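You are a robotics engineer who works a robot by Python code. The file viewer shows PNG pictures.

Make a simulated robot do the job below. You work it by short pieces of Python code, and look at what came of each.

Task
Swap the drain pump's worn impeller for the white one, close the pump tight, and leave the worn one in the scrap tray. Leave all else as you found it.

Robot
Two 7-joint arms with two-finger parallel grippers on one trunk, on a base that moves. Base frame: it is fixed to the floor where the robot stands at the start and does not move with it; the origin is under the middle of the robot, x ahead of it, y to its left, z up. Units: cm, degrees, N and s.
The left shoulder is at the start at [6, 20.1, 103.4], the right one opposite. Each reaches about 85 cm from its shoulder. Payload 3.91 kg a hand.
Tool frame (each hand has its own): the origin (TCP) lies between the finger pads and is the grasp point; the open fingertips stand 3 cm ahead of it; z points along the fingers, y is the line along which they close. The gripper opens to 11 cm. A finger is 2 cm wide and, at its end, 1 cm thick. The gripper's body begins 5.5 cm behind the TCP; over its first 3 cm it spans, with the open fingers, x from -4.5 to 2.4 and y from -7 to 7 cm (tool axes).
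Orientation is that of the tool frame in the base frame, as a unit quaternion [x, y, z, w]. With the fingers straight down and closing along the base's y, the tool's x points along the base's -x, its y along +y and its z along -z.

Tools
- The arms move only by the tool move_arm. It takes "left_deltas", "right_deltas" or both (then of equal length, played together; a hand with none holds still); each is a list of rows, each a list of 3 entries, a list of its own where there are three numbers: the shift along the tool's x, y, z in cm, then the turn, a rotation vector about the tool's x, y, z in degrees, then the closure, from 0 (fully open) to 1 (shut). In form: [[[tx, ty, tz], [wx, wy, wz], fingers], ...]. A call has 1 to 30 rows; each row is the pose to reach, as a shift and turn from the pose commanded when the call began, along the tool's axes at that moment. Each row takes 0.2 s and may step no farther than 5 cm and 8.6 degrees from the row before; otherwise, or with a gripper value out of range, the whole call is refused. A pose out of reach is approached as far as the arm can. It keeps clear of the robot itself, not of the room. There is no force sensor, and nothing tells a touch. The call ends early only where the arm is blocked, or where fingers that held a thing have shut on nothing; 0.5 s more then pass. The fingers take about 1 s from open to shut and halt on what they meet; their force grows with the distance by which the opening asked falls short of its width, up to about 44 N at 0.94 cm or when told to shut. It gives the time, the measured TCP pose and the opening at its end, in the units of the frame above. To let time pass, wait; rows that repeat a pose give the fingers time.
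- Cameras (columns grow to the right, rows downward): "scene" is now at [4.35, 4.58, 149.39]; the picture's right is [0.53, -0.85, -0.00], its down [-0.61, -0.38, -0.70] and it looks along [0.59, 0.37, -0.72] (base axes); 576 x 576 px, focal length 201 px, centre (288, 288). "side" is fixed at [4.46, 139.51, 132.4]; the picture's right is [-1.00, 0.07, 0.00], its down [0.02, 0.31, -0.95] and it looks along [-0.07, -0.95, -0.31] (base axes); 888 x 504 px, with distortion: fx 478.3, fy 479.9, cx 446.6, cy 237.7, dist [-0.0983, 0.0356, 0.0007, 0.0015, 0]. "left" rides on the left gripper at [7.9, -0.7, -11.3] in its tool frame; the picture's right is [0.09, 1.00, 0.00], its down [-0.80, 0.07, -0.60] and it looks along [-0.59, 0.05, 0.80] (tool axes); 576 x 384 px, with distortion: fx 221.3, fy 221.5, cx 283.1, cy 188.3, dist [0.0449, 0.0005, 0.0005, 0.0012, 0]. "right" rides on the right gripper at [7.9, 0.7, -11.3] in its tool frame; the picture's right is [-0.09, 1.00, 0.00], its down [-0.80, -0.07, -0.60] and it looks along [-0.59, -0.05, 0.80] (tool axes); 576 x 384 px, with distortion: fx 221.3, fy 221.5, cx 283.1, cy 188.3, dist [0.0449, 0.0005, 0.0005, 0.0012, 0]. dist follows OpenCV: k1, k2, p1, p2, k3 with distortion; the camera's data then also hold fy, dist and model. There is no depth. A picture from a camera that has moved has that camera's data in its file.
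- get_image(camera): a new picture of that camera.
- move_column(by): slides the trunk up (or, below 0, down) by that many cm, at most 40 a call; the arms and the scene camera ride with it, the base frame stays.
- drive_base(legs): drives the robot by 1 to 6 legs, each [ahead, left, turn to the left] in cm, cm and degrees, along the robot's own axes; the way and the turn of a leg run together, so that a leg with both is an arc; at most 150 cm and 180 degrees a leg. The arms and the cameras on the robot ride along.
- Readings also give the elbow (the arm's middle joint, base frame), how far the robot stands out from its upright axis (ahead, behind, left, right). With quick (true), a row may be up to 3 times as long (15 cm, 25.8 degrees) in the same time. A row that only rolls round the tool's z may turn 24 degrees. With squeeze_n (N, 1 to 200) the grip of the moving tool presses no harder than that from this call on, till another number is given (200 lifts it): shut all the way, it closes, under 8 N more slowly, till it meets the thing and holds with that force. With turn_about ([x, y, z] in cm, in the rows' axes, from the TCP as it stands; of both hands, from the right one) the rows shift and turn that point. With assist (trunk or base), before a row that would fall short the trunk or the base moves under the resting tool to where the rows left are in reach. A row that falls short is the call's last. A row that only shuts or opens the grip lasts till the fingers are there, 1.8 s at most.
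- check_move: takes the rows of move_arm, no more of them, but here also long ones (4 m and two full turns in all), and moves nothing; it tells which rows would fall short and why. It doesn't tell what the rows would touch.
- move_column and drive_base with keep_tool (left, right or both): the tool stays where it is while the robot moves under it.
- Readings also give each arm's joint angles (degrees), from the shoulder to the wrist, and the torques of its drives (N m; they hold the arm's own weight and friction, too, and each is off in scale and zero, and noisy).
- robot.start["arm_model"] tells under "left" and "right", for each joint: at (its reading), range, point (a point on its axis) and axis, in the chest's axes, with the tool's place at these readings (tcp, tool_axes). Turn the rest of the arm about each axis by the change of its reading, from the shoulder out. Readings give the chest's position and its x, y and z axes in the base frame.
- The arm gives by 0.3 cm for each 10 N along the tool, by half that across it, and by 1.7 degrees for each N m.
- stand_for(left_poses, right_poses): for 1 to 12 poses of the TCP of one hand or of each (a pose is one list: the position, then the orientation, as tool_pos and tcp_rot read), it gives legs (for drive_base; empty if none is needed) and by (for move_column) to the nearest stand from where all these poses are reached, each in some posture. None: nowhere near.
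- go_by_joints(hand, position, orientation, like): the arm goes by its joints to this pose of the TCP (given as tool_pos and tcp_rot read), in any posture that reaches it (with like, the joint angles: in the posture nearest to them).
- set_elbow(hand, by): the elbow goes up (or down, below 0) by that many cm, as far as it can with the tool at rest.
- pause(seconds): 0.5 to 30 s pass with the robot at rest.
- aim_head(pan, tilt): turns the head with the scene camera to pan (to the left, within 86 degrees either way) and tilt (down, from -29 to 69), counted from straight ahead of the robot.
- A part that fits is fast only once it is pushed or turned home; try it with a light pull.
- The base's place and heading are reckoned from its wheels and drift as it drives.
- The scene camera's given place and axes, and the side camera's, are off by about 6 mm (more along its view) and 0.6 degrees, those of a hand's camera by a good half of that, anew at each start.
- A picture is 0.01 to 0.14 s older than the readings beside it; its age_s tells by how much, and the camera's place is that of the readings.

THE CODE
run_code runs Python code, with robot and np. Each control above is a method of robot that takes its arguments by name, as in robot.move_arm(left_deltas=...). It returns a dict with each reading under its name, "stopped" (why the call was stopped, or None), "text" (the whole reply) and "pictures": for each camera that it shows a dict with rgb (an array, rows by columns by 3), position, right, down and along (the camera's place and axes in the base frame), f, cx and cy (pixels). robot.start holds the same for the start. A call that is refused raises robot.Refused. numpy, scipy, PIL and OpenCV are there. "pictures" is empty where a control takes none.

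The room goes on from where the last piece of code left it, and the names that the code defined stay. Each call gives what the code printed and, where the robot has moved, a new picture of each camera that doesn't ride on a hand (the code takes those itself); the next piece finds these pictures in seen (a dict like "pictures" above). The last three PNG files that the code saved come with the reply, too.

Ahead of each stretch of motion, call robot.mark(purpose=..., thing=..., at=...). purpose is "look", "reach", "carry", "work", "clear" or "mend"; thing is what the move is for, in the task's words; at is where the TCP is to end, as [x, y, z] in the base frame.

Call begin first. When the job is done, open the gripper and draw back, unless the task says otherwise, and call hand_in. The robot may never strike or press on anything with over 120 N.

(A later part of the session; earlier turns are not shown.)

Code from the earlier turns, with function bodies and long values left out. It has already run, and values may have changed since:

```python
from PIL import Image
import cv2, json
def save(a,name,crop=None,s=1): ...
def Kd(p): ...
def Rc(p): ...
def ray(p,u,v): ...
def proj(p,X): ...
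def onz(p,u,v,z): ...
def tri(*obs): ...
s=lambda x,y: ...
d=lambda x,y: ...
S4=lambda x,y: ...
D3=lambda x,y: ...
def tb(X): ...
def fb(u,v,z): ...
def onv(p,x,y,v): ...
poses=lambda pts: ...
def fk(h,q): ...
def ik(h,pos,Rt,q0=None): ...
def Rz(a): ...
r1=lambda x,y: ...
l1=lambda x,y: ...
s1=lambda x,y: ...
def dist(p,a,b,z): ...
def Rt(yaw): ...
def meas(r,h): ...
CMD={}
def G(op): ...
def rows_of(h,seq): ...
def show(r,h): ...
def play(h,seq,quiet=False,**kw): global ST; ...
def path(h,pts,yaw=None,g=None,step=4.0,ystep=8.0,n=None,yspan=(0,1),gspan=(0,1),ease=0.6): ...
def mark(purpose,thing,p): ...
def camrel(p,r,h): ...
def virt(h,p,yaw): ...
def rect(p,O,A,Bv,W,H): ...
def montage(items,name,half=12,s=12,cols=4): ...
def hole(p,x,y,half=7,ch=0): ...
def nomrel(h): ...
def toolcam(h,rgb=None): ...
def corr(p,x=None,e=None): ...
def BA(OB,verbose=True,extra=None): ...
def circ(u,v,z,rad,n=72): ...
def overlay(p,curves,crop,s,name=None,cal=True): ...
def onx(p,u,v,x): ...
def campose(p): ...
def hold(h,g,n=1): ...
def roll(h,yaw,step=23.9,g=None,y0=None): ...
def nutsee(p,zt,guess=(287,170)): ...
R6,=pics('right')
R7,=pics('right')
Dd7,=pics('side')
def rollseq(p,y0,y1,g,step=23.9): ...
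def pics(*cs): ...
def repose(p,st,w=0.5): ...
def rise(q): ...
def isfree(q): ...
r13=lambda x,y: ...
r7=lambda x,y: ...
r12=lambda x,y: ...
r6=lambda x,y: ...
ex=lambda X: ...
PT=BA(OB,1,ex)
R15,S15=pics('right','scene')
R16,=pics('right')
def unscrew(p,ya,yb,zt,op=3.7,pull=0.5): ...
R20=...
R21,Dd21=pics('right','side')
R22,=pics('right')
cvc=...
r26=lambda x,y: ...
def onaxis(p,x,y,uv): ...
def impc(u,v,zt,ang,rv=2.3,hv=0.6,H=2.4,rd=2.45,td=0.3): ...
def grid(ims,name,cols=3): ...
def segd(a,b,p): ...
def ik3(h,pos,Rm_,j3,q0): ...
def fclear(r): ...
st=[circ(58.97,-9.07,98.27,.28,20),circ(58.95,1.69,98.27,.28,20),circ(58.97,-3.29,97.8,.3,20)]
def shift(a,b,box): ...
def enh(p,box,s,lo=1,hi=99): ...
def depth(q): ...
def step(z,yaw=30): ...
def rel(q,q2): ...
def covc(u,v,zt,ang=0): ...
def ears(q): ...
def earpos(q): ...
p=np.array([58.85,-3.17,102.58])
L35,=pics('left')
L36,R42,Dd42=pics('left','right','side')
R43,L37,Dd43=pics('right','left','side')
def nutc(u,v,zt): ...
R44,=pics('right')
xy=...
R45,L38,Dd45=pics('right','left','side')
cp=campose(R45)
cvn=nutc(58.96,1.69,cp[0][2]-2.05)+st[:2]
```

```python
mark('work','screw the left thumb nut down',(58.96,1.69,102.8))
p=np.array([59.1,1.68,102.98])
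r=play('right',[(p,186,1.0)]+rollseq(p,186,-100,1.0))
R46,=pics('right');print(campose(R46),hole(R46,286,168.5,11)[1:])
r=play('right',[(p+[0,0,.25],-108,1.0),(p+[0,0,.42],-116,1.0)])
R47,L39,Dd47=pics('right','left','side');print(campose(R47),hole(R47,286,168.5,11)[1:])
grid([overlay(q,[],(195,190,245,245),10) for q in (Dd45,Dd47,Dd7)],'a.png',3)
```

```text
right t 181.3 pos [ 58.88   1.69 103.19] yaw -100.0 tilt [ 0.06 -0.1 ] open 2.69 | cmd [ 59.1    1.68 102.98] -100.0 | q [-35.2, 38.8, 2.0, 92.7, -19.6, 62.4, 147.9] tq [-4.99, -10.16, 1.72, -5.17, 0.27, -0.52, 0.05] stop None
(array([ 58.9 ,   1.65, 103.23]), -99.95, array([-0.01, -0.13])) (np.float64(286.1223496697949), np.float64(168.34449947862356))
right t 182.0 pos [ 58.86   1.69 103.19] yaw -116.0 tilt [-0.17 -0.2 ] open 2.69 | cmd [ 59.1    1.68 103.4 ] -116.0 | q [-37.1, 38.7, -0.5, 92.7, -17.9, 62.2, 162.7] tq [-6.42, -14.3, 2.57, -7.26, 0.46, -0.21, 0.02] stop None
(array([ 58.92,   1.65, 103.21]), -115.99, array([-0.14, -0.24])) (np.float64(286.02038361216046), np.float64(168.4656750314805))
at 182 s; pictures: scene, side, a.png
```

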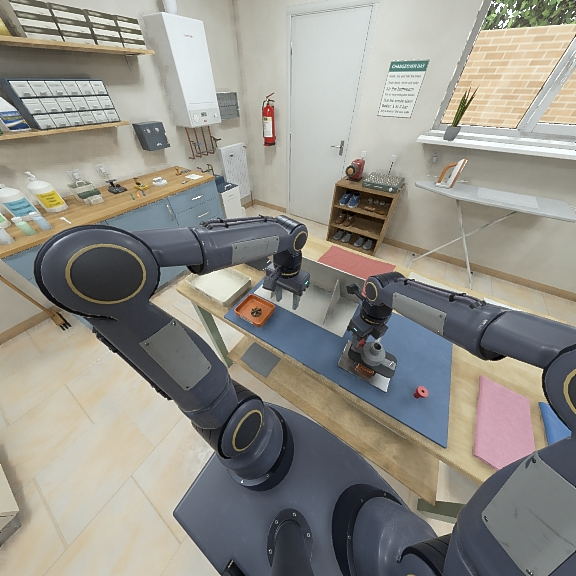

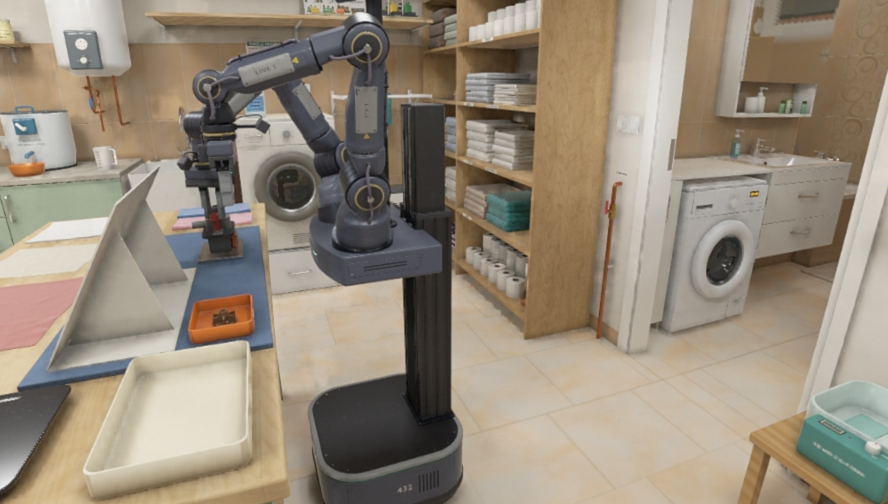

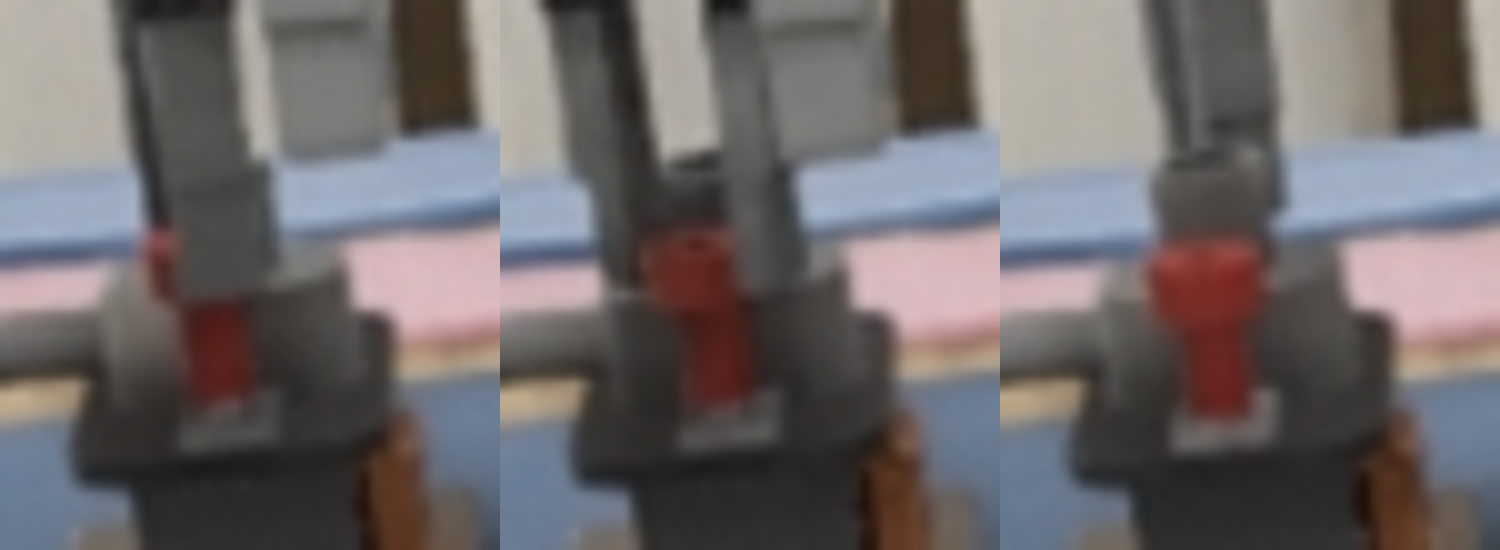

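```python
def regrip(p,ya,op=3.7,sq=15):
    p=np.array(p,float);c=CMD['right']
    r=play('right',[(p,c['yaw'],G(op))]*2+rollseq(p,c['yaw'],ya,G(op))+[(p,ya,1.0)],squeeze_n=sq)
    if r['stopped'] or not 2.4<r['right_opening']<3.0: raise RuntimeError('grip')
def turn(y,step=23.9):
    c=CMD['right'];r=play('right',rollseq(c['p'],c['yaw'],y,1.0,step))
    if r['stopped']: raise RuntimeError('stopped')
    return r['right_joint torques'][6]
degIn=310;DS=[Dd47]
for z in (102.92,102.82,102.72):
    regrip((59.1,1.69,z),194);q,=pics('right');nutsee(q,z-1.78)
    tq=turn(-116);degIn+=310
    q,dd=pics('right','side');nutsee(q,z-1.87);DS.append(dd);print('== deg',degIn,'tq',tq,'plate',shift(Dd42,dd,(195,238,246,266)))
    if abs(tq)>0.15: break
grid([overlay(q,[],(200,200,235,240),8) for q in DS+[Dd7]],'a.png',5)
```

```text
right t 186.5 pos [ 58.82   1.71 103.07] yaw -166.0 tilt [-0.11  0.  ] open 2.72 | cmd [ 59.1    1.69 102.92] 194.0 | q [1.5, 56.3, 61.6, 93.0, -59.2, 84.3, -118.4] tq [-5.84, -13.49, 5.14, -4.28, -0.1, 0.14, -0.06] stop None
hole px 286.37 170.32 at [ 58.89   1.7  101.14] tool [ 58.91   1.72 103.08] -165.9 off [-0.03 -0.02 -1.94]
right t 189.5 pos [ 58.99   1.58 102.85] yaw -116.3 tilt [-0.04  0.11] open 2.72 | cmd [ 59.1    1.69 102.92] -116.0 | q [-37.4, 38.8, -1.4, 93.3, -17.3, 61.1, 162.6] tq [-5.99, -13.3, 2.21, -5.78, 0.44, 0.25, 0.02] stop None
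hole px 286.03 170.31 at [ 58.99   1.69 101.05] tool [ 58.96   1.62 102.85] -116.36 off [ 0.02  0.06 -1.8 ]
== deg 620 tq 0.02 plate (array([0.16, 0.1 ]), 0.977)
right t 194.1 pos [ 58.86   1.69 102.76] yaw -166.2 tilt [-0.12 -0.11] open 2.66 | cmd [ 59.1    1.69 102.82] 194.0 | q [1.3, 56.4, 61.3, 92.8, -59.2, 84.4, -118.4] tq [-5.81, -13.45, 5.25, -4.08, -0.18, 0.1, -0.08] stop None
hole px 286.53 171.38 at [ 58.92   1.67 101.04] tool [ 58.92   1.7  102.8 ] -166.12 off [ 0.   -0.03 -1.76]
right t 197.2 pos [ 58.93   1.63 102.8 ] yaw -116.2 tilt [-0.21 -0.09] open 2.68 | cmd [ 59.1    1.69 102.82] -116.0 | q [-36.3, 39.1, 0.1, 93.1, -18.3, 61.4, 163.1] tq [-5.34, -13.26, 1.71, -5.79, 0.18, 0.69, 0.02] stop None
hole px 286.07 171.16 at [ 58.9    1.67 100.95] tool [ 58.93   1.7  102.8 ] -116.17 off [-0.03 -0.03 -1.85]
== deg 930 tq 0.02 plate (array([0.17, 0.12]), 0.978)
right t 201.6 pos [ 58.98   1.73 102.82] yaw -166.0 tilt [-0.23  0.01] open 2.7 | cmd [ 59.1    1.69 102.72] 194.0 | q [1.7, 56.8, 62.0, 93.0, -59.7, 84.5, -118.1] tq [-5.54, -13.52, 5.26, -4.15, -0.15, 0.09, -0.1] stop None
hole px 286.37 170.21 at [ 58.96   1.76 100.94] tool [ 58.96   1.77 102.84] -166.0 off [ 0.01 -0.01 -1.9 ]
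right t 204.9 pos [ 58.79   1.66 102.76] yaw -116.4 tilt [-0.21 -0.09] open 2.71 | cmd [ 59.1    1.69 102.72] -116.0 | q [-36.2, 39.2, 0.4, 93.1, -18.8, 61.4, 163.7] tq [-5.98, -11.5, 2.39, -5.88, 0.59, -0.03, 0.03] stop None
hole px 286.05 170.41 at [ 58.79   1.61 100.85] tool [ 58.82   1.64 102.8 ] -116.3 off [-0.03 -0.04 -1.95]
== deg 1240 tq 0.03 plate (array([0.2, 0.1]), 0.974)
at 205 s; pictures: scene, side, a.png
```

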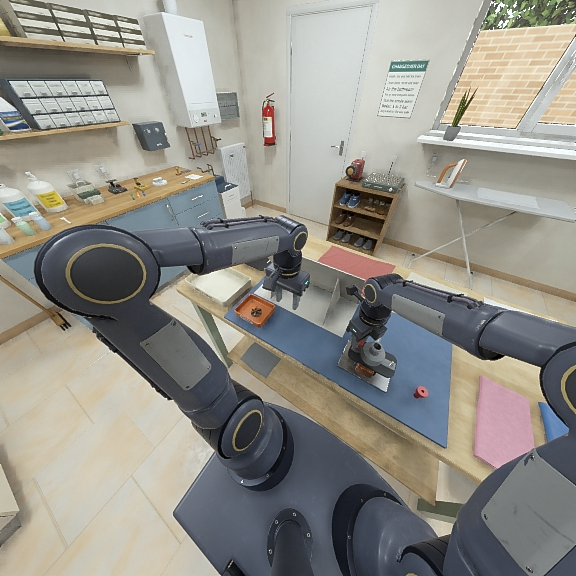

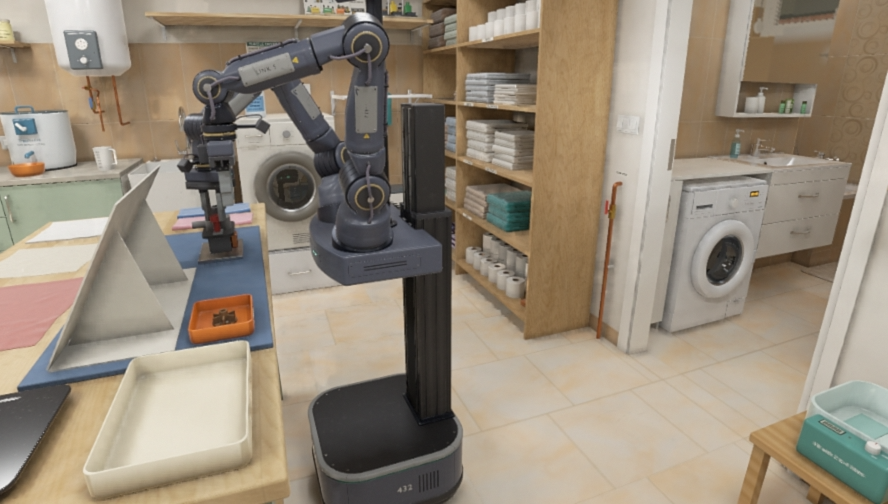

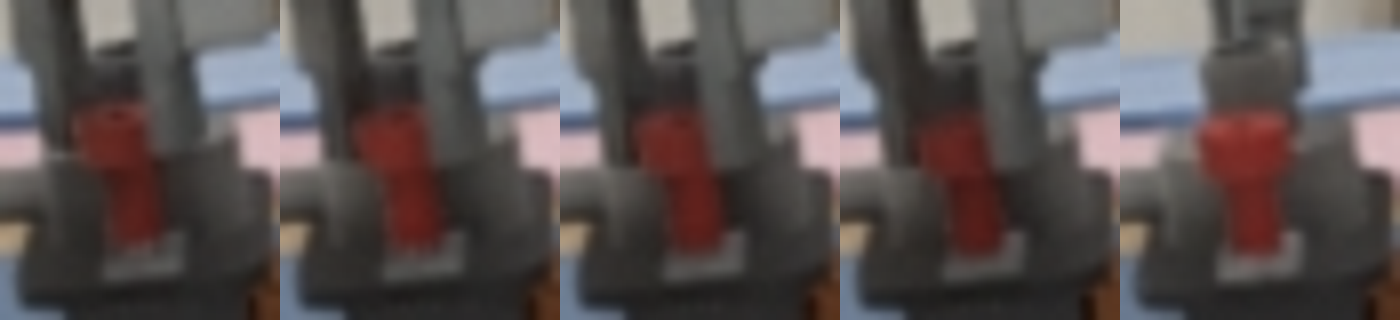

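```python
mark('work','tighten the left thumb nut',(58.96,1.69,102.75))
regrip((59.1,1.69,102.68),194,sq=18)
y=194
for dy in (95,71,47,47,47):
    y-=dy;tq=turn(y);degIn+=dy;print('== deg',degIn,'tq',tq)
    if tq>0.12: break
R48,Dd48=pics('right','side');nutsee(R48,100.85);print(shift(DS[-1],Dd48,(195,238,246,266)))
overlay(R48,nutc(58.96,1.69,100.85)+st[:1],(100,20,460,220),3,'a.png')
```

```text
right t 209.6 pos [ 58.78   1.68 102.77] yaw -166.1 tilt [-0.23 -0.11] open 2.7 | cmd [ 59.1    1.69 102.68] 194.0 | q [1.6, 56.9, 61.7, 92.9, -59.6, 84.4, -118.1] tq [-5.39, -13.64, 5.39, -3.64, -0.24, -0.02, -0.09] stop None
right t 211.0 pos [ 58.8    1.7  102.73] yaw 99.0 tilt [0.01 0.16] open 2.66 | cmd [ 59.1    1.69 102.68] 99.0 | q [-6.3, 47.9, 45.5, 93.3, -48.1, 74.3, -30.2] tq [-5.17, -13.63, 4.21, -3.54, 0.36, 0.4, 0.05] stop None
== deg 1335 tq 0.05
right t 212.1 pos [ 58.81   1.68 102.71] yaw 27.5 tilt [-0.02  0.23] open 2.66 | cmd [ 59.1    1.69 102.68] 28.0 | q [-14.6, 43.1, 32.0, 93.3, -39.0, 68.8, 35.0] tq [-5.72, -14.19, 3.76, -4.43, 0.49, 0.57, 0.03] stop None
== deg 1406 tq 0.03
right t 213.0 pos [ 58.93   1.69 102.73] yaw -19.4 tilt [0. 0.] open 2.72 | cmd [ 59.1    1.69 102.68] -19.0 | q [-20.9, 41.0, 22.4, 93.5, -33.1, 65.7, 77.6] tq [-5.1, -14.23, 2.95, -4.98, 0.39, 0.53, 0.15] stop None
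== deg 1453 tq 0.15
hole px 286.21 171.11 at [ 59.01   1.68 100.85] tool [ 58.97   1.69 102.71] -19.31 off [ 0.04 -0.01 -1.86]
(array([0.02, 0.09]), 0.992)
at 213 s; pictures: scene, side, a.png
```

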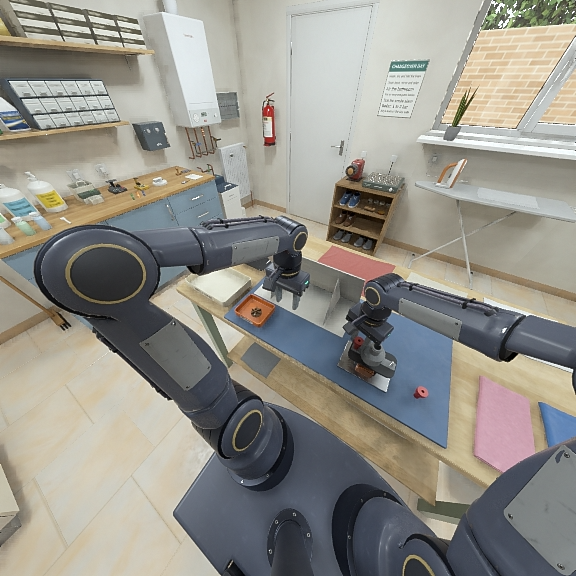

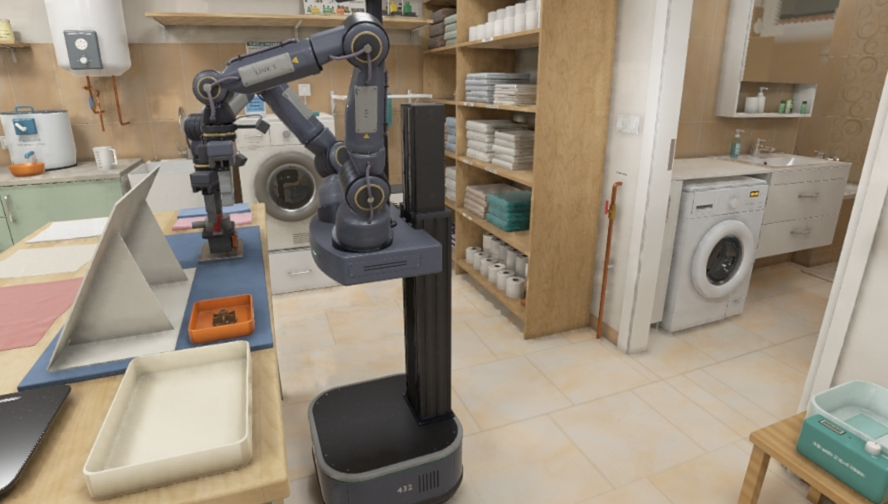

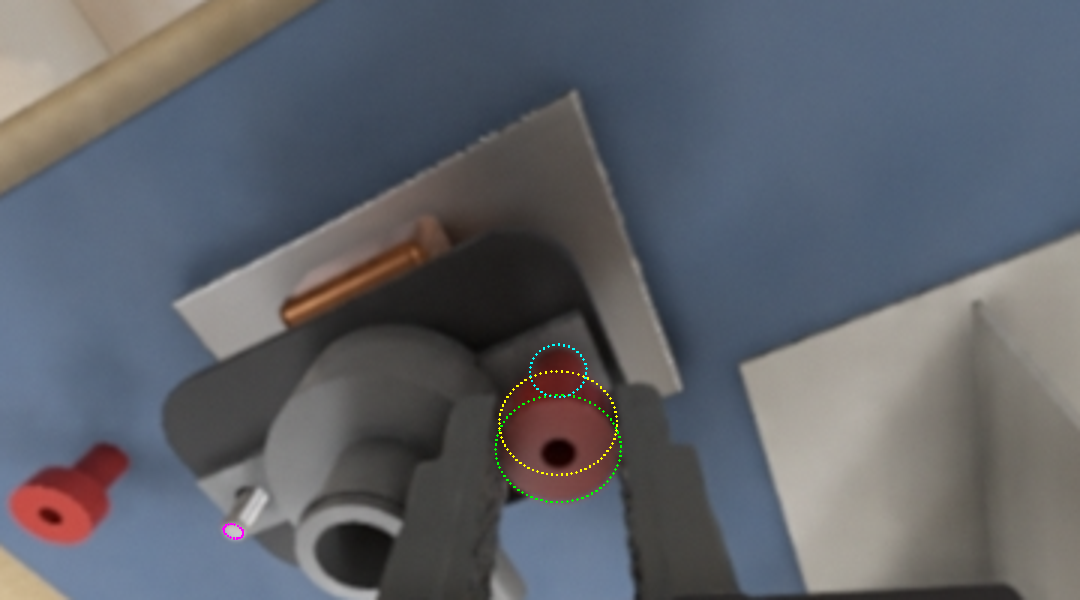

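```python
for dy in (12,12):
    y-=dy;tq=turn(y,6.1);degIn+=dy;print('== deg',degIn,'tq',tq)
    if tq>0.5: break
R49,Dd49=pics('right','side');nutsee(R49,100.85);print(shift(DS[-1],Dd49,(195,238,246,266)))
grid([enh(q,(260,128,312,190),10) for q in (R48,R49)],'a.png',2)
```

```text
right t 213.7 pos [ 58.91   1.73 102.75] yaw -30.9 tilt [-0.15 -0.06] open 2.73 | cmd [ 59.1    1.69 102.68] -31.0 | q [-22.9, 40.8, 19.6, 93.1, -31.1, 65.2, 87.9] tq [-5.17, -13.41, 2.61, -5.79, 0.13, -0.08, 0.08] stop None
== deg 1465 tq 0.08
right t 214.8 pos [ 58.93   1.72 102.76] yaw -42.9 tilt [-0.26  0.02] open 2.67 | cmd [ 59.1    1.69 102.68] -43.0 | q [-24.8, 40.4, 16.7, 93.0, -29.1, 64.6, 98.2] tq [-4.79, -13.3, 2.64, -5.7, -0.02, -0.34, 0.1] stop None
== deg 1477 tq 0.1
hole px 286.08 171.06 at [ 58.97   1.65 100.85] tool [ 58.94   1.71 102.77] -42.83 off [ 0.04 -0.06 -1.92]
(array([0.05, 0.07]), 0.995)
at 215 s; pictures: scene, side, a.png
```

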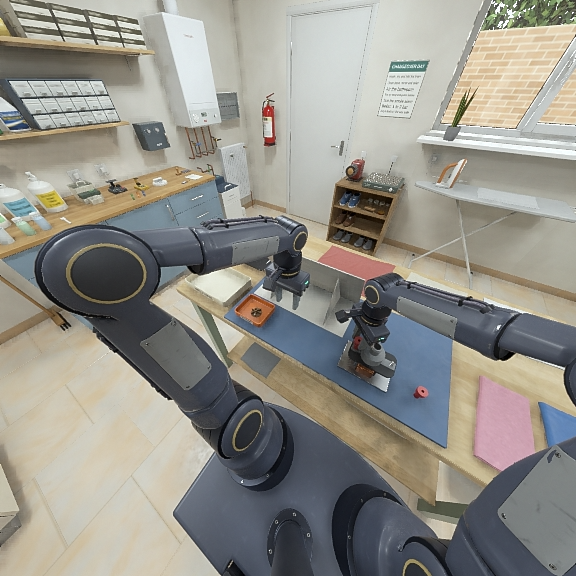

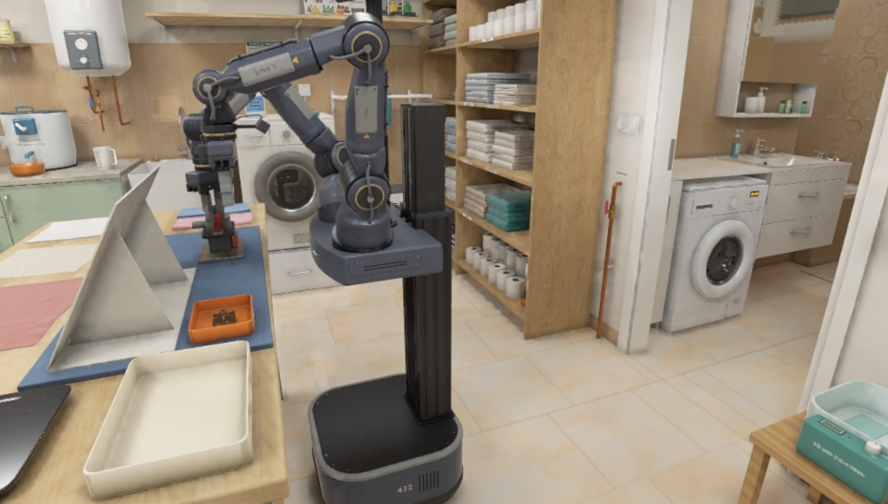

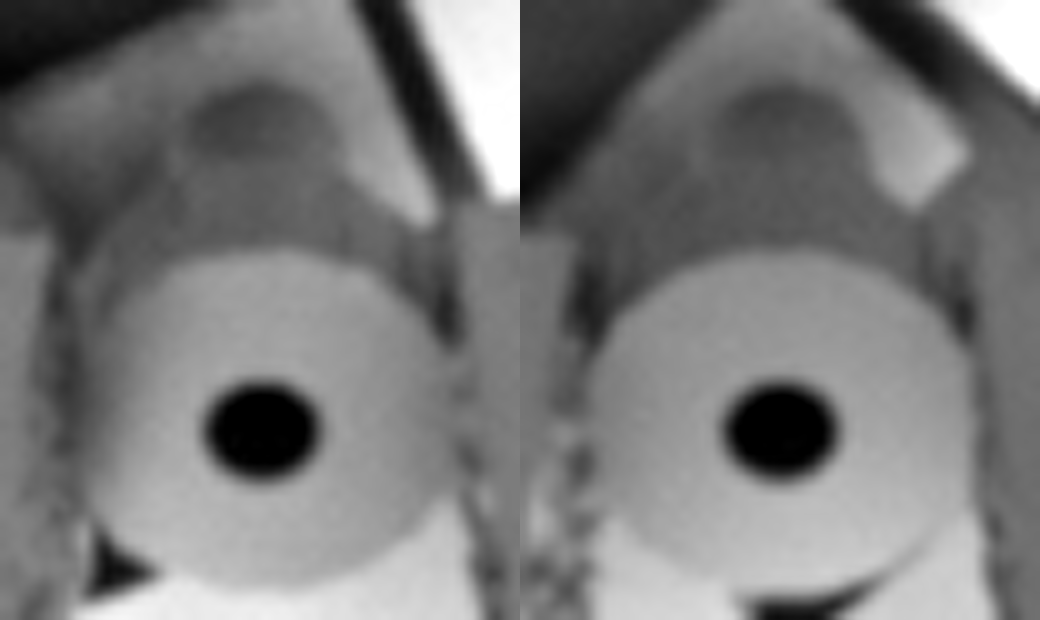

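```python
L40,S40=pics('left','scene')
def enhc(p,box,s,ch=0,lo=2,hi=98):
    a=p['rgb'][box[1]:box[3],box[0]:box[2]].astype('f');m=(a[...,0]>1.5*a[...,1]);l,h_=np.percentile(a[...,ch][m],[lo,hi])
    b=cv2.resize(a[...,ch],None,fx=s,fy=s,interpolation=cv2.INTER_CUBIC);return Image.fromarray((np.clip((b-l)/(h_-l),0,1)*255).astype('uint8')).convert('RGB')
grid([overlay(L40,[],(10,105,120,180),8),enhc(L40,(10,105,120,180),8)],'a.png',1)
grid([enhc(q,(260,128,312,190),10) for q in (R48,R49)],'b.png',2)
grid([enhc(R6,(390,0,500,80),6),enhc(R7,(85,95,175,165),7)],'c.png',2)
```

```text
at 215 s; pictures: a.png, b.png, c.png
```

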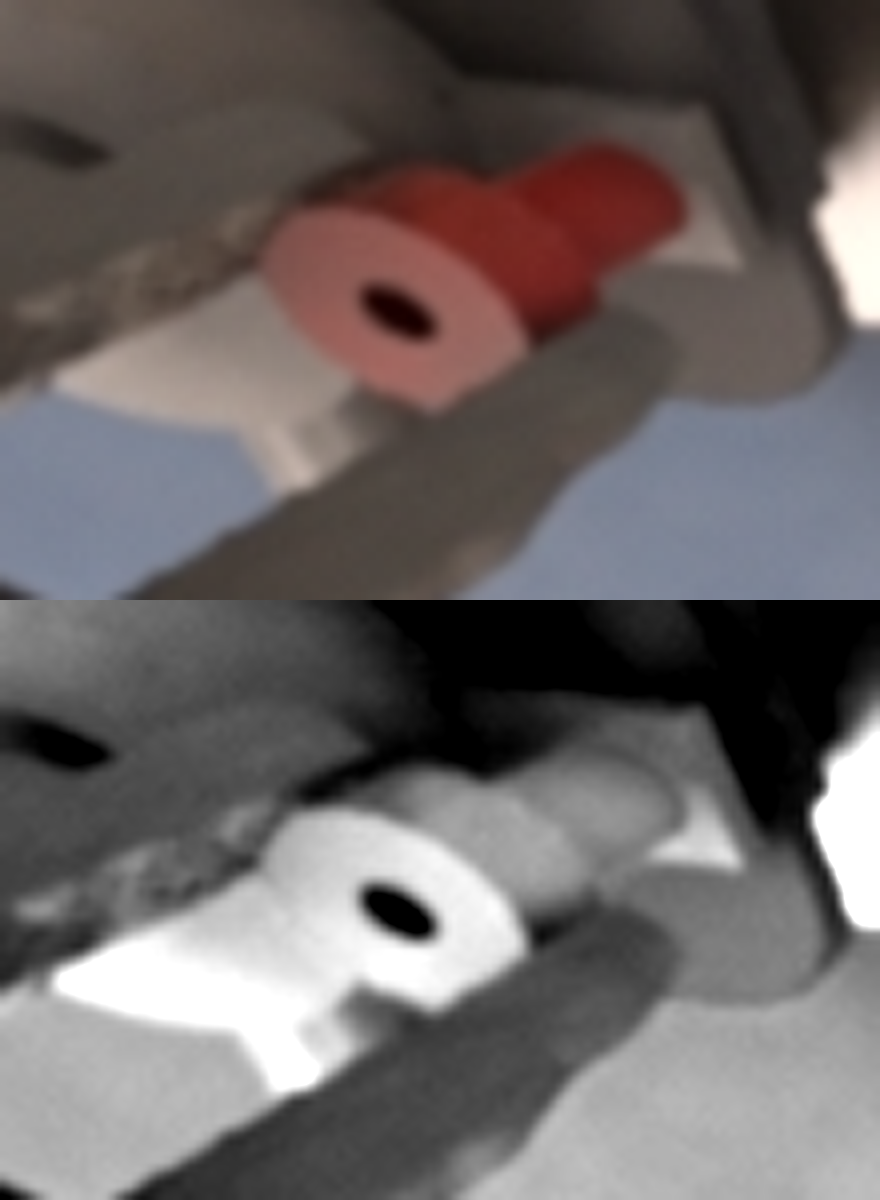

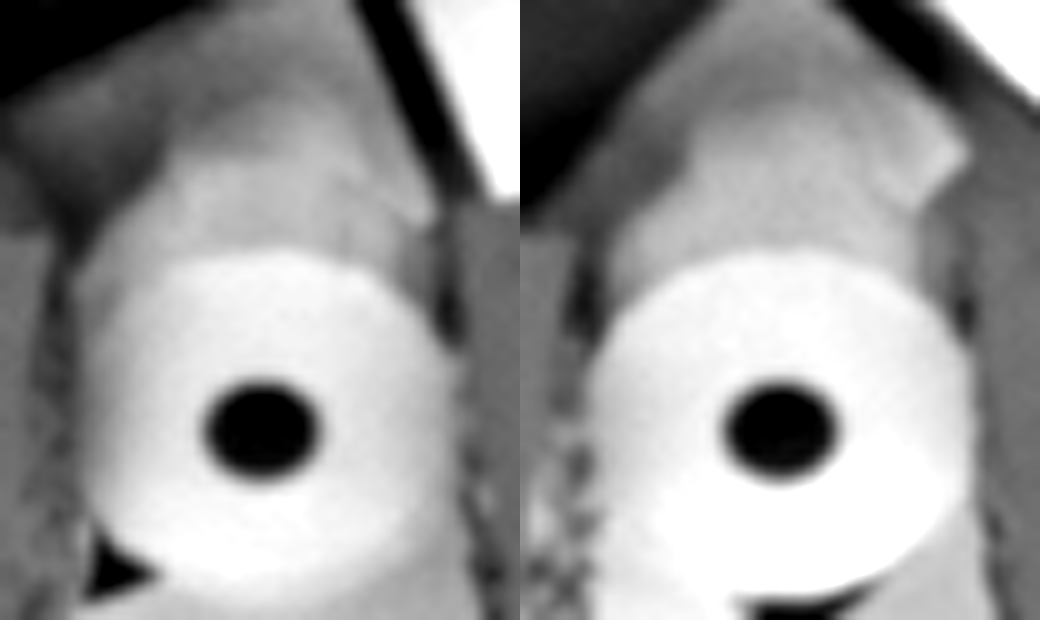

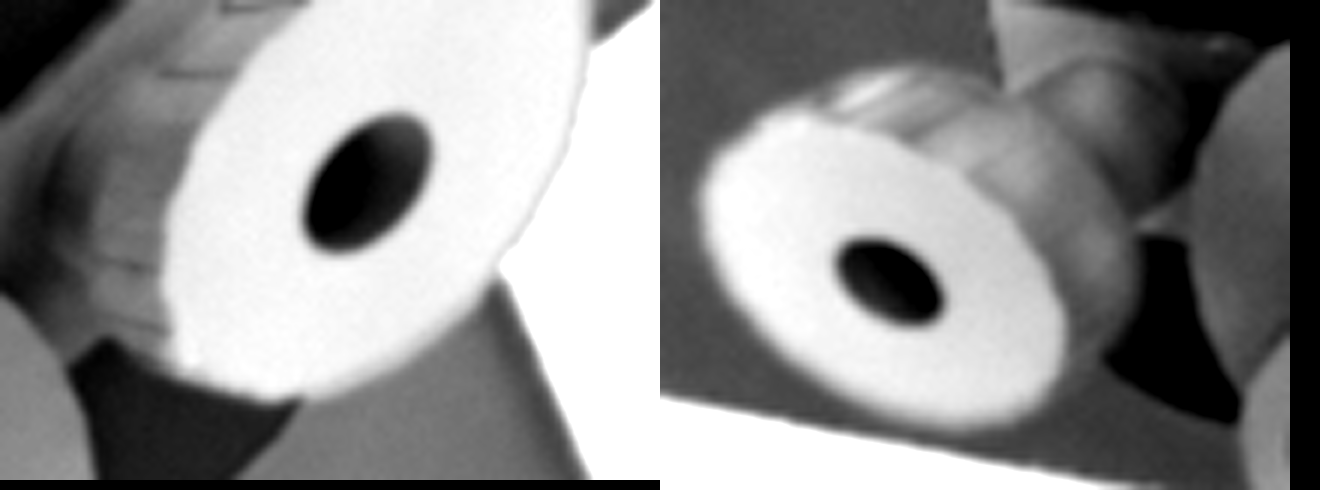

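```python
c=CMD['right']
r=play('right',[(c['p'],y,1.0)]+rollseq(c['p'],y,y-20,1.0,7),squeeze_n=32);y-=20;degIn+=20
R50,Dd50=pics('right','side');nutsee(R50,100.85);print(degIn,shift(DS[-1],Dd50,(195,238,246,266)))
```

```text
right t 216.0 pos [ 58.88   1.79 102.74] yaw -62.5 tilt [-0.28  0.38] open 2.7 | cmd [ 59.1    1.69 102.68] -63.0 | q [-28.0, 39.7, 11.9, 93.2, -25.8, 63.1, 115.4] tq [-3.74, -13.27, 1.17, -4.71, 0.1, 0.63, 0.33] stop None
hole px 286.14 172.18 at [ 58.9    1.71 100.85] tool [ 58.86   1.82 102.73] -62.44 off [ 0.04 -0.11 -1.88]
1497 (array([0.01, 0.11]), 0.994)
at 216 s; pictures: scene, side
```

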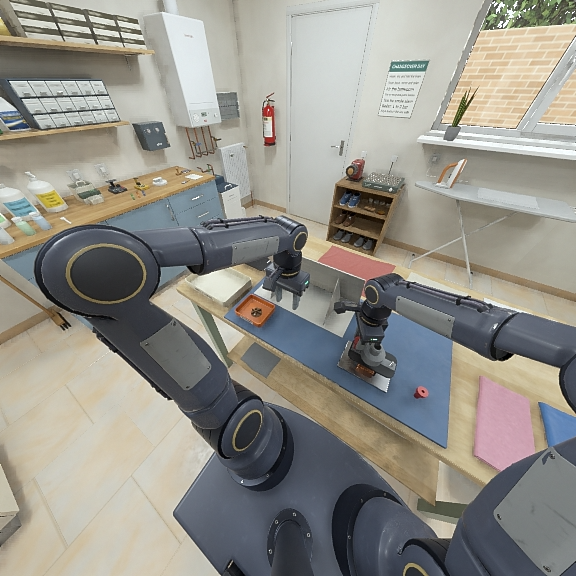

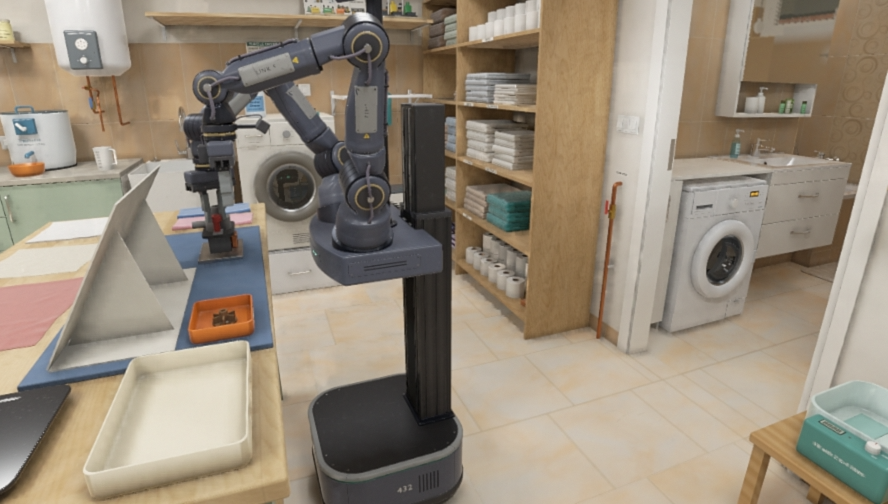

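```python
y-=16;tq=turn(y,8.1);degIn+=16
R51,Dd51=pics('right','side');nutsee(R51,100.85);print(degIn,shift(DS[-1],Dd51,(195,238,246,266)))
grid([enhc(q,(260,128,312,190),8,lo=5,hi=60) for q in (R49,R50,R51)],'b.png',3)
```

```text
right t 216.7 pos [ 58.92   1.74 102.75] yaw -79.0 tilt [ 0.08 -0.09] open 2.7 | cmd [ 59.1    1.69 102.68] -79.0 | q [-30.0, 39.4, 9.2, 93.2, -24.4, 62.7, 130.7] tq [-5.23, -12.17, 2.16, -4.92, 0.48, 0.48, 0.11] stop None
hole px 286.18 171.11 at [ 58.98   1.69 100.85] tool [ 58.97   1.74 102.74] -78.92 off [ 0.01 -0.06 -1.89]
1513 (array([0.01, 0.11]), 0.994)
at 217 s; pictures: scene, side, b.png
```

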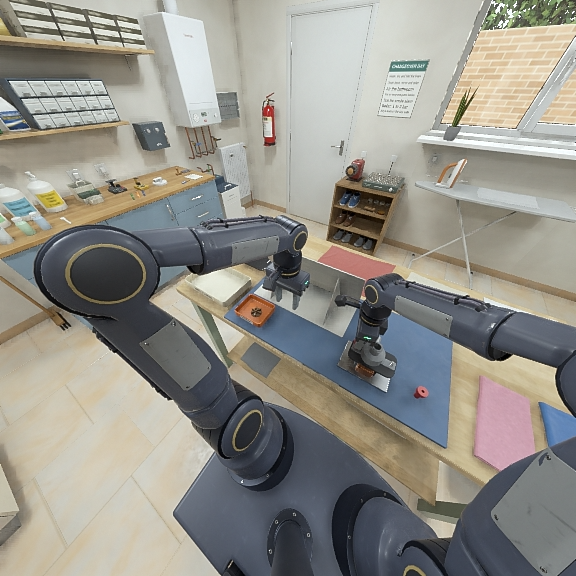

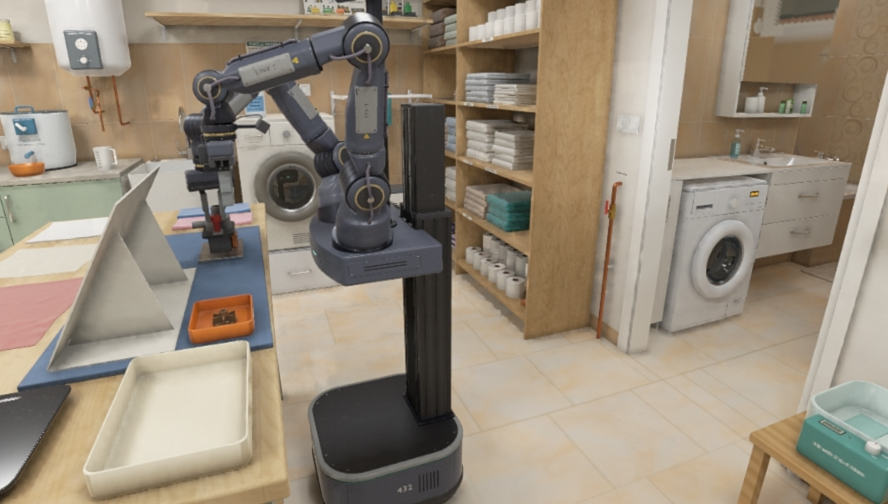

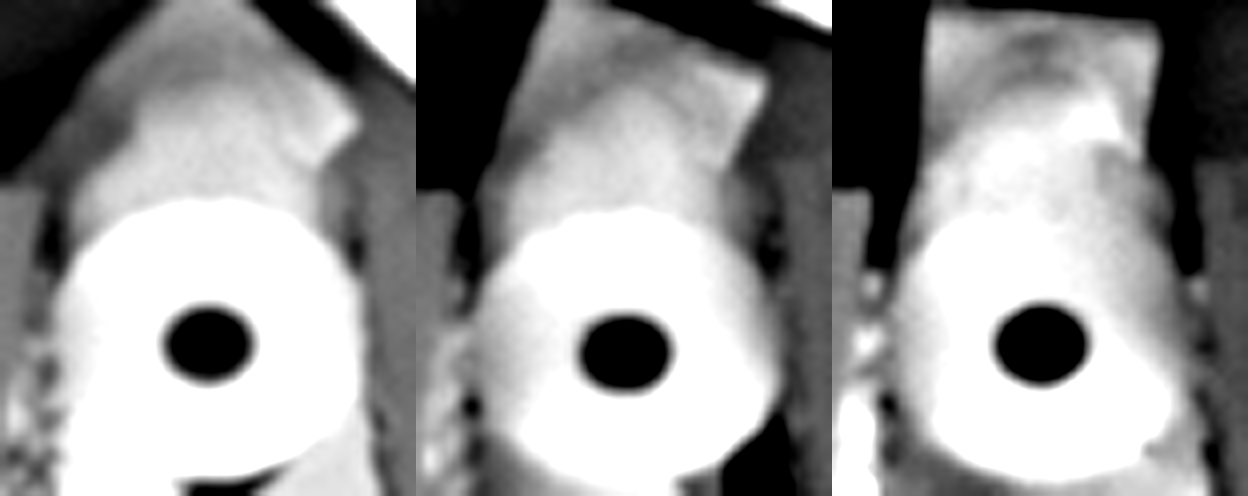

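```python
c=CMD['right'];p=c['p'].copy()
r=play('right',[(p+[0,0,0.35],y,1.0)])
R52,=pics('right');nutsee(R52,100.85);print('background shift',shift(R51,R52,(225,60,350,135)))
X,e=tri((corr(R42),*hole(R42,236.5,107.5,6)[1:]),(corr(R16),*hole(R16,286.6,149.3,8)[1:]),(corr(R20),*hole(R20,477.7,162,8)[1:]));print(tb(X),e);NM=tb(X)
```

```text
right t 217.1 pos [ 58.92   1.74 102.75] yaw -79.0 tilt [0.09 0.08] open 2.69 | cmd [ 59.1    1.69 103.03] -79.0 | q [-30.1, 39.3, 9.2, 93.3, -24.3, 62.7, 130.7] tq [-5.74, -16.51, 2.96, -6.78, 0.33, 0.95, 0.0] stop None
hole px 286.18 171.12 at [ 58.98   1.69 100.85] tool [ 58.97   1.75 102.74] -78.95 off [ 0.01 -0.05 -1.89]
background shift (array([0.05, 0.  ]), 0.999)
[ 57.93 -19.44  93.09] [0.01 0.02 0.01]
at 217 s; pictures: scene, side
```

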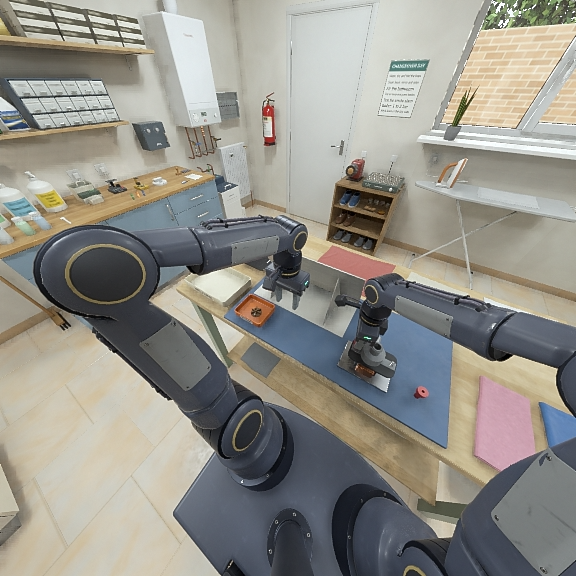

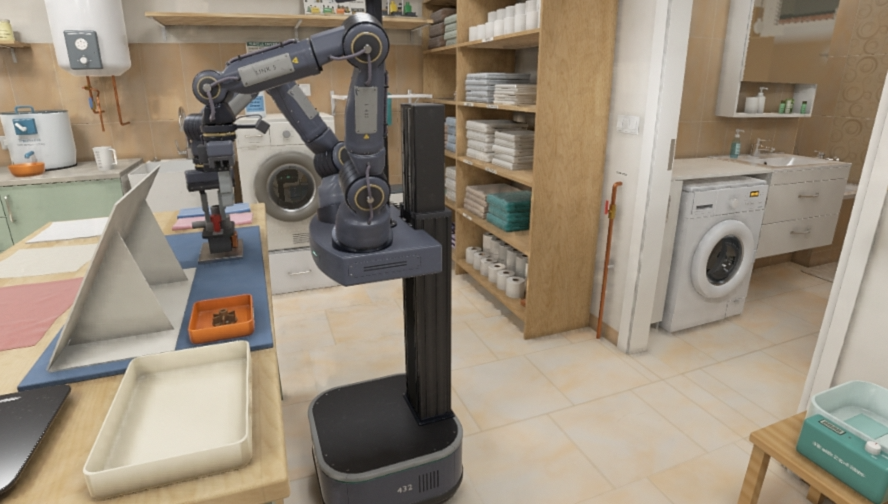

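```python
mark('clear','left thumb nut',(58.96,1.69,106.5))
r=play('right',[(p,y,G(3.8)),(p,y,G(3.8))],quiet=True)
mark('reach','right thumb nut on the mat',(57.93,-19.44,95.0))
r=play('right',path('right',[(59.1,1.6,106.8),(58.7,-9,107.5),(58.2,-18.8,103),(58.15,-19.4,98.3)],yaw=100,g=G(4.6),gspan=(0.35,0.7),yspan=(0.08,1),ystep=8.5,step=3,ease=0.3))
R53,L41=pics('right','left');print(campose(R53));g_=proj(corr(R53),fb(*NM))[0];nutsee(R53,93.09,g_)
overlay(R53,nutc(*NM),(160,60,420,220),4,'a.png');overlay(L41,nutc(58.95,1.69,100.85),(0,90,140,190),7,'b.png')
```

```text
right t 223.1 pos [ 58.   -19.58  98.53] yaw 100.3 tilt [-0.32  0.02] open 4.47 | cmd [ 58.15 -19.4   98.3 ] 100.0 | q [20.9, 28.1, 36.4, 112.3, -43.2, 58.4, -59.8] tq [-3.92, -10.73, 3.39, -3.99, -0.1, -0.03, 0.01] stop None
(array([ 58.05, -19.54,  98.51]), 100.42, array([-0.35,  0.08]))
hole px 285.90 149.64 at [ 58.02 -19.37  93.09] tool [ 58.05 -19.54  98.51] 100.42 off [-0.03  0.17 -5.42]
at 223 s; pictures: scene, side, a.png, b.png
```

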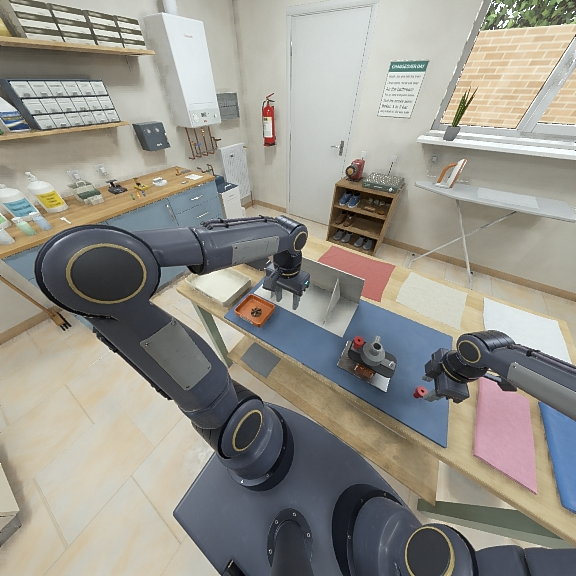

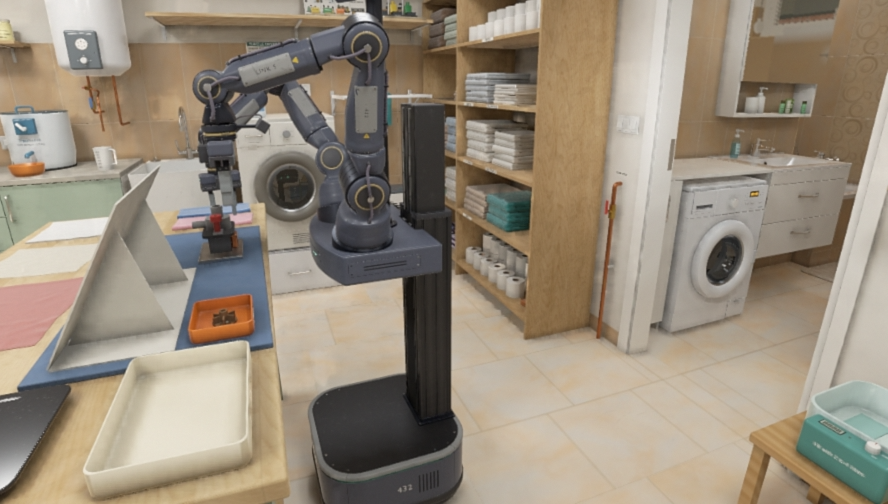

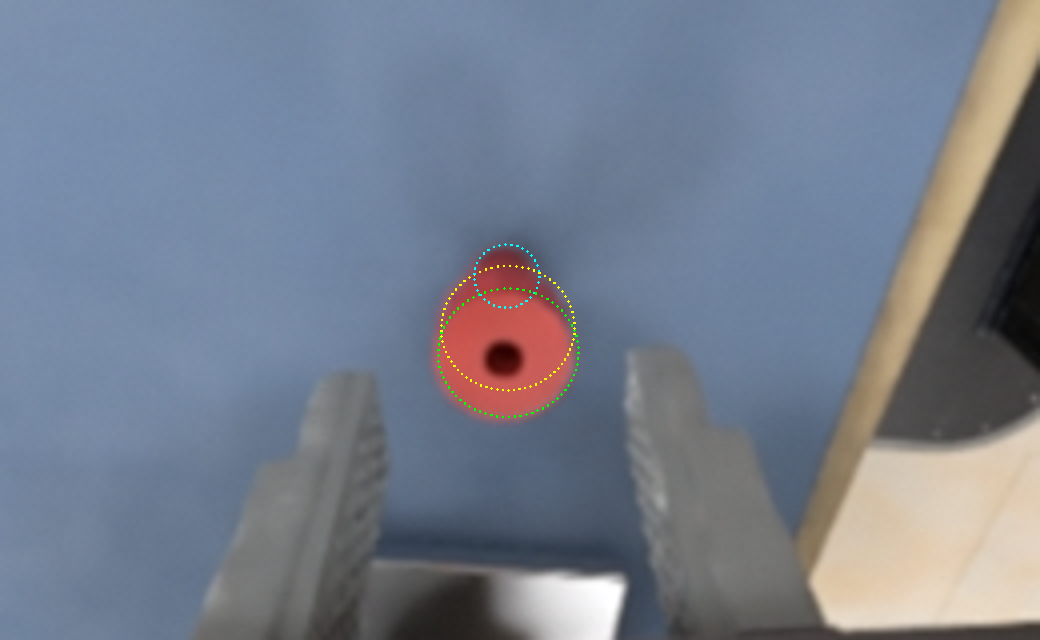

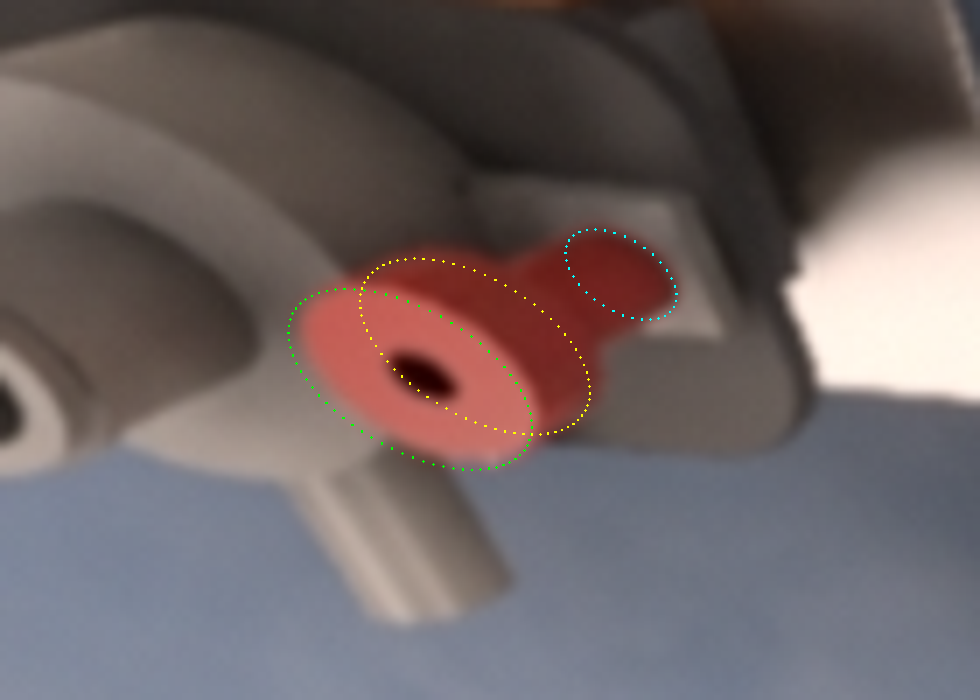

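```python
pN=np.array([58.13,-19.28,94.82])
r=play('right',path('right',[pN],g=G(3.6),step=1.6))
R54,=pics('right');o=nutsee(R54,93.09)
off=tb(onz(corr(R54),o[1],o[2],93.09))-campose(R54)[0]
seq=[]
if np.linalg.norm(off[:2])>0.12:
    pN[:2]+=0.8*off[:2];seq=[(pN,100,G(3.6))]
r=play('right',seq+[(pN,100,1.0)],squeeze_n=32)
R55,=pics('right');o=nutsee(R55,93.09)
grid([overlay(q,[],(250,120,325,195),6) for q in (R15,R54,R55)],'a.png',3)
```

```text
right t 224.0 pos [ 57.94 -19.46  94.75] yaw 100.0 tilt [-0.31  0.18] open 3.62 | cmd [ 58.13 -19.28  94.82] 100.0 | q [19.8, 32.4, 33.1, 114.0, -48.1, 53.4, -55.8] tq [-4.63, -11.85, 3.15, -3.87, -0.07, 0.15, 0.01] stop None
hole px 285.85 170.49 at [ 57.95 -19.43  93.09] tool [ 57.93 -19.33  94.79] 100.08 off [ 0.02 -0.11 -1.7 ]
right t 225.6 pos [ 57.88 -19.33  94.85] yaw 100.0 tilt [-0.41 -0.05] open 2.62 | cmd [ 58.13 -19.28  94.82] 100.0 | q [19.9, 32.5, 33.1, 113.7, -47.8, 53.8, -56.1] tq [-4.14, -11.7, 3.36, -3.62, 0.03, 0.08, -0.05] stop None
hole px 285.85 170.79 at [ 57.93 -19.35  93.09] tool [ 57.92 -19.34  94.91] 100.04 off [ 0.01 -0.01 -1.82]
at 226 s; pictures: scene, side, a.png
```

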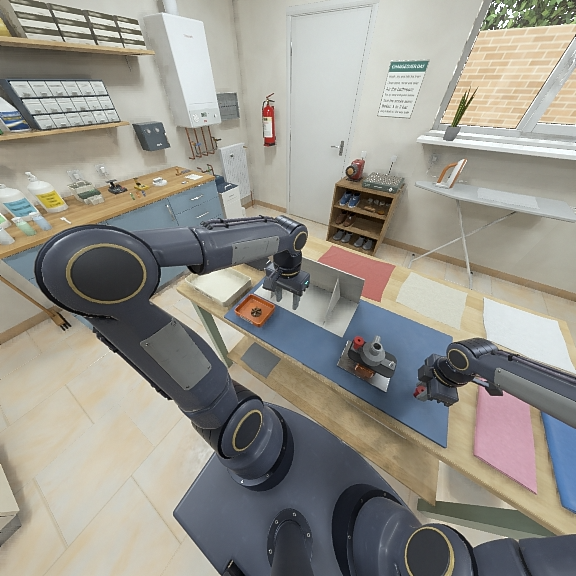

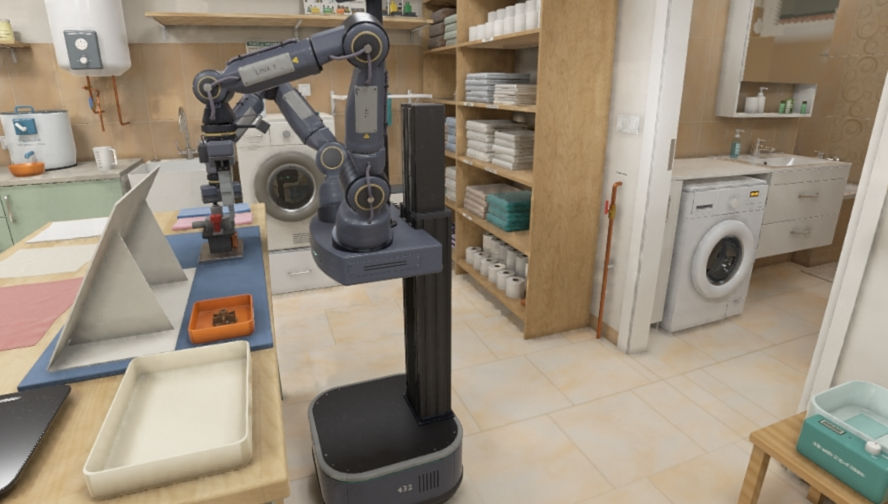

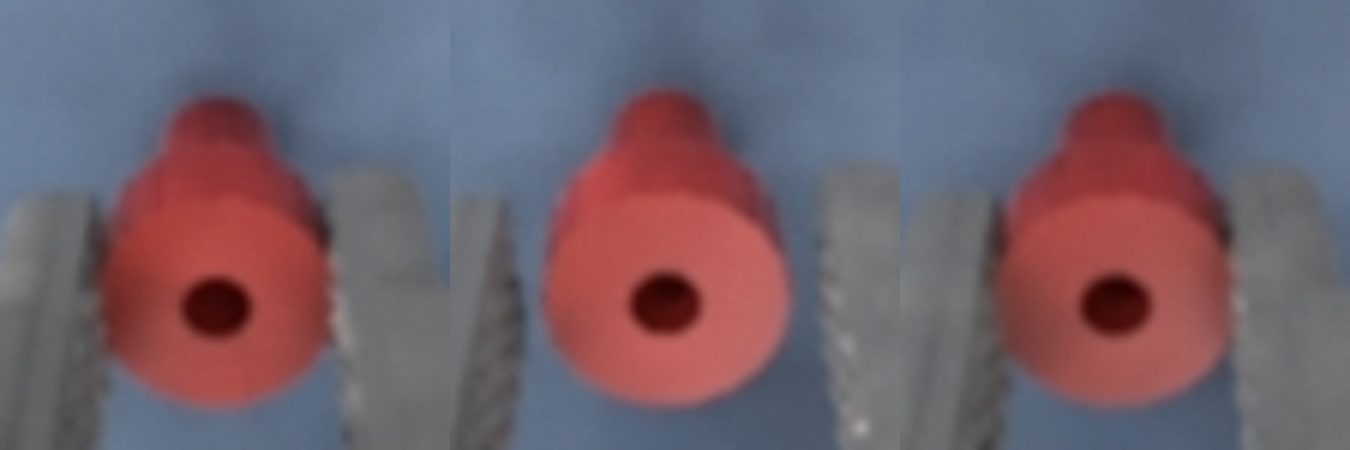

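```python
mark('carry','right thumb nut onto its stud',(58.97,-9.07,103.05))
r=play('right',path('right',[(58.2,-19.1,101),(58.7,-14.5,106.2),(59.18,-9.3,106.6),(59.2,-9.05,104.9)],yaw=222,yspan=(0.06,1),ystep=8.5,step=3,ease=0.4))
R56,L42,S56=pics('right','left','scene');cp=campose(R56);print(cp);o=nutsee(R56,cp[0][2]-1.8)
cvn=nutc(58.97,-9.07,cp[0][2]-1.8)+st[:1]
g_=proj(corr(R56),fb(*PT['nutL']))[0];oL=hole(*hole(R56,g_[0],g_[1],16),16);print('left nut seen at',tb(onz(corr(R56),oL[1],oL[2],100.85)))
overlay(R56,cvn,(230,90,350,200),7,'a.png');overlay(S56,cvn,(375,335,420,380),16,'b.png')
```

```text
right t 229.3 pos [ 58.87  -9.08 105.  ] yaw -138.2 tilt [-0.36  0.04] open 2.62 | cmd [ 59.2   -9.05 104.9 ] 222.0 | q [17.3, 41.8, 61.9, 101.3, -51.4, 80.6, -160.1] tq [-5.1, -12.28, 4.76, -3.95, 0.07, -0.07, 0.02] stop None
(array([ 58.94,  -9.04, 104.96]), -138.08, array([-0.42,  0.01]))
hole px 285.98 170.72 at [ 58.95  -9.02 103.16] tool [ 58.94  -9.04 104.96] -138.08 off [ 0.    0.03 -1.8 ]
left nut seen at [ 58.9    1.68 100.85]
at 229 s; pictures: scene, side, a.png, b.png
```

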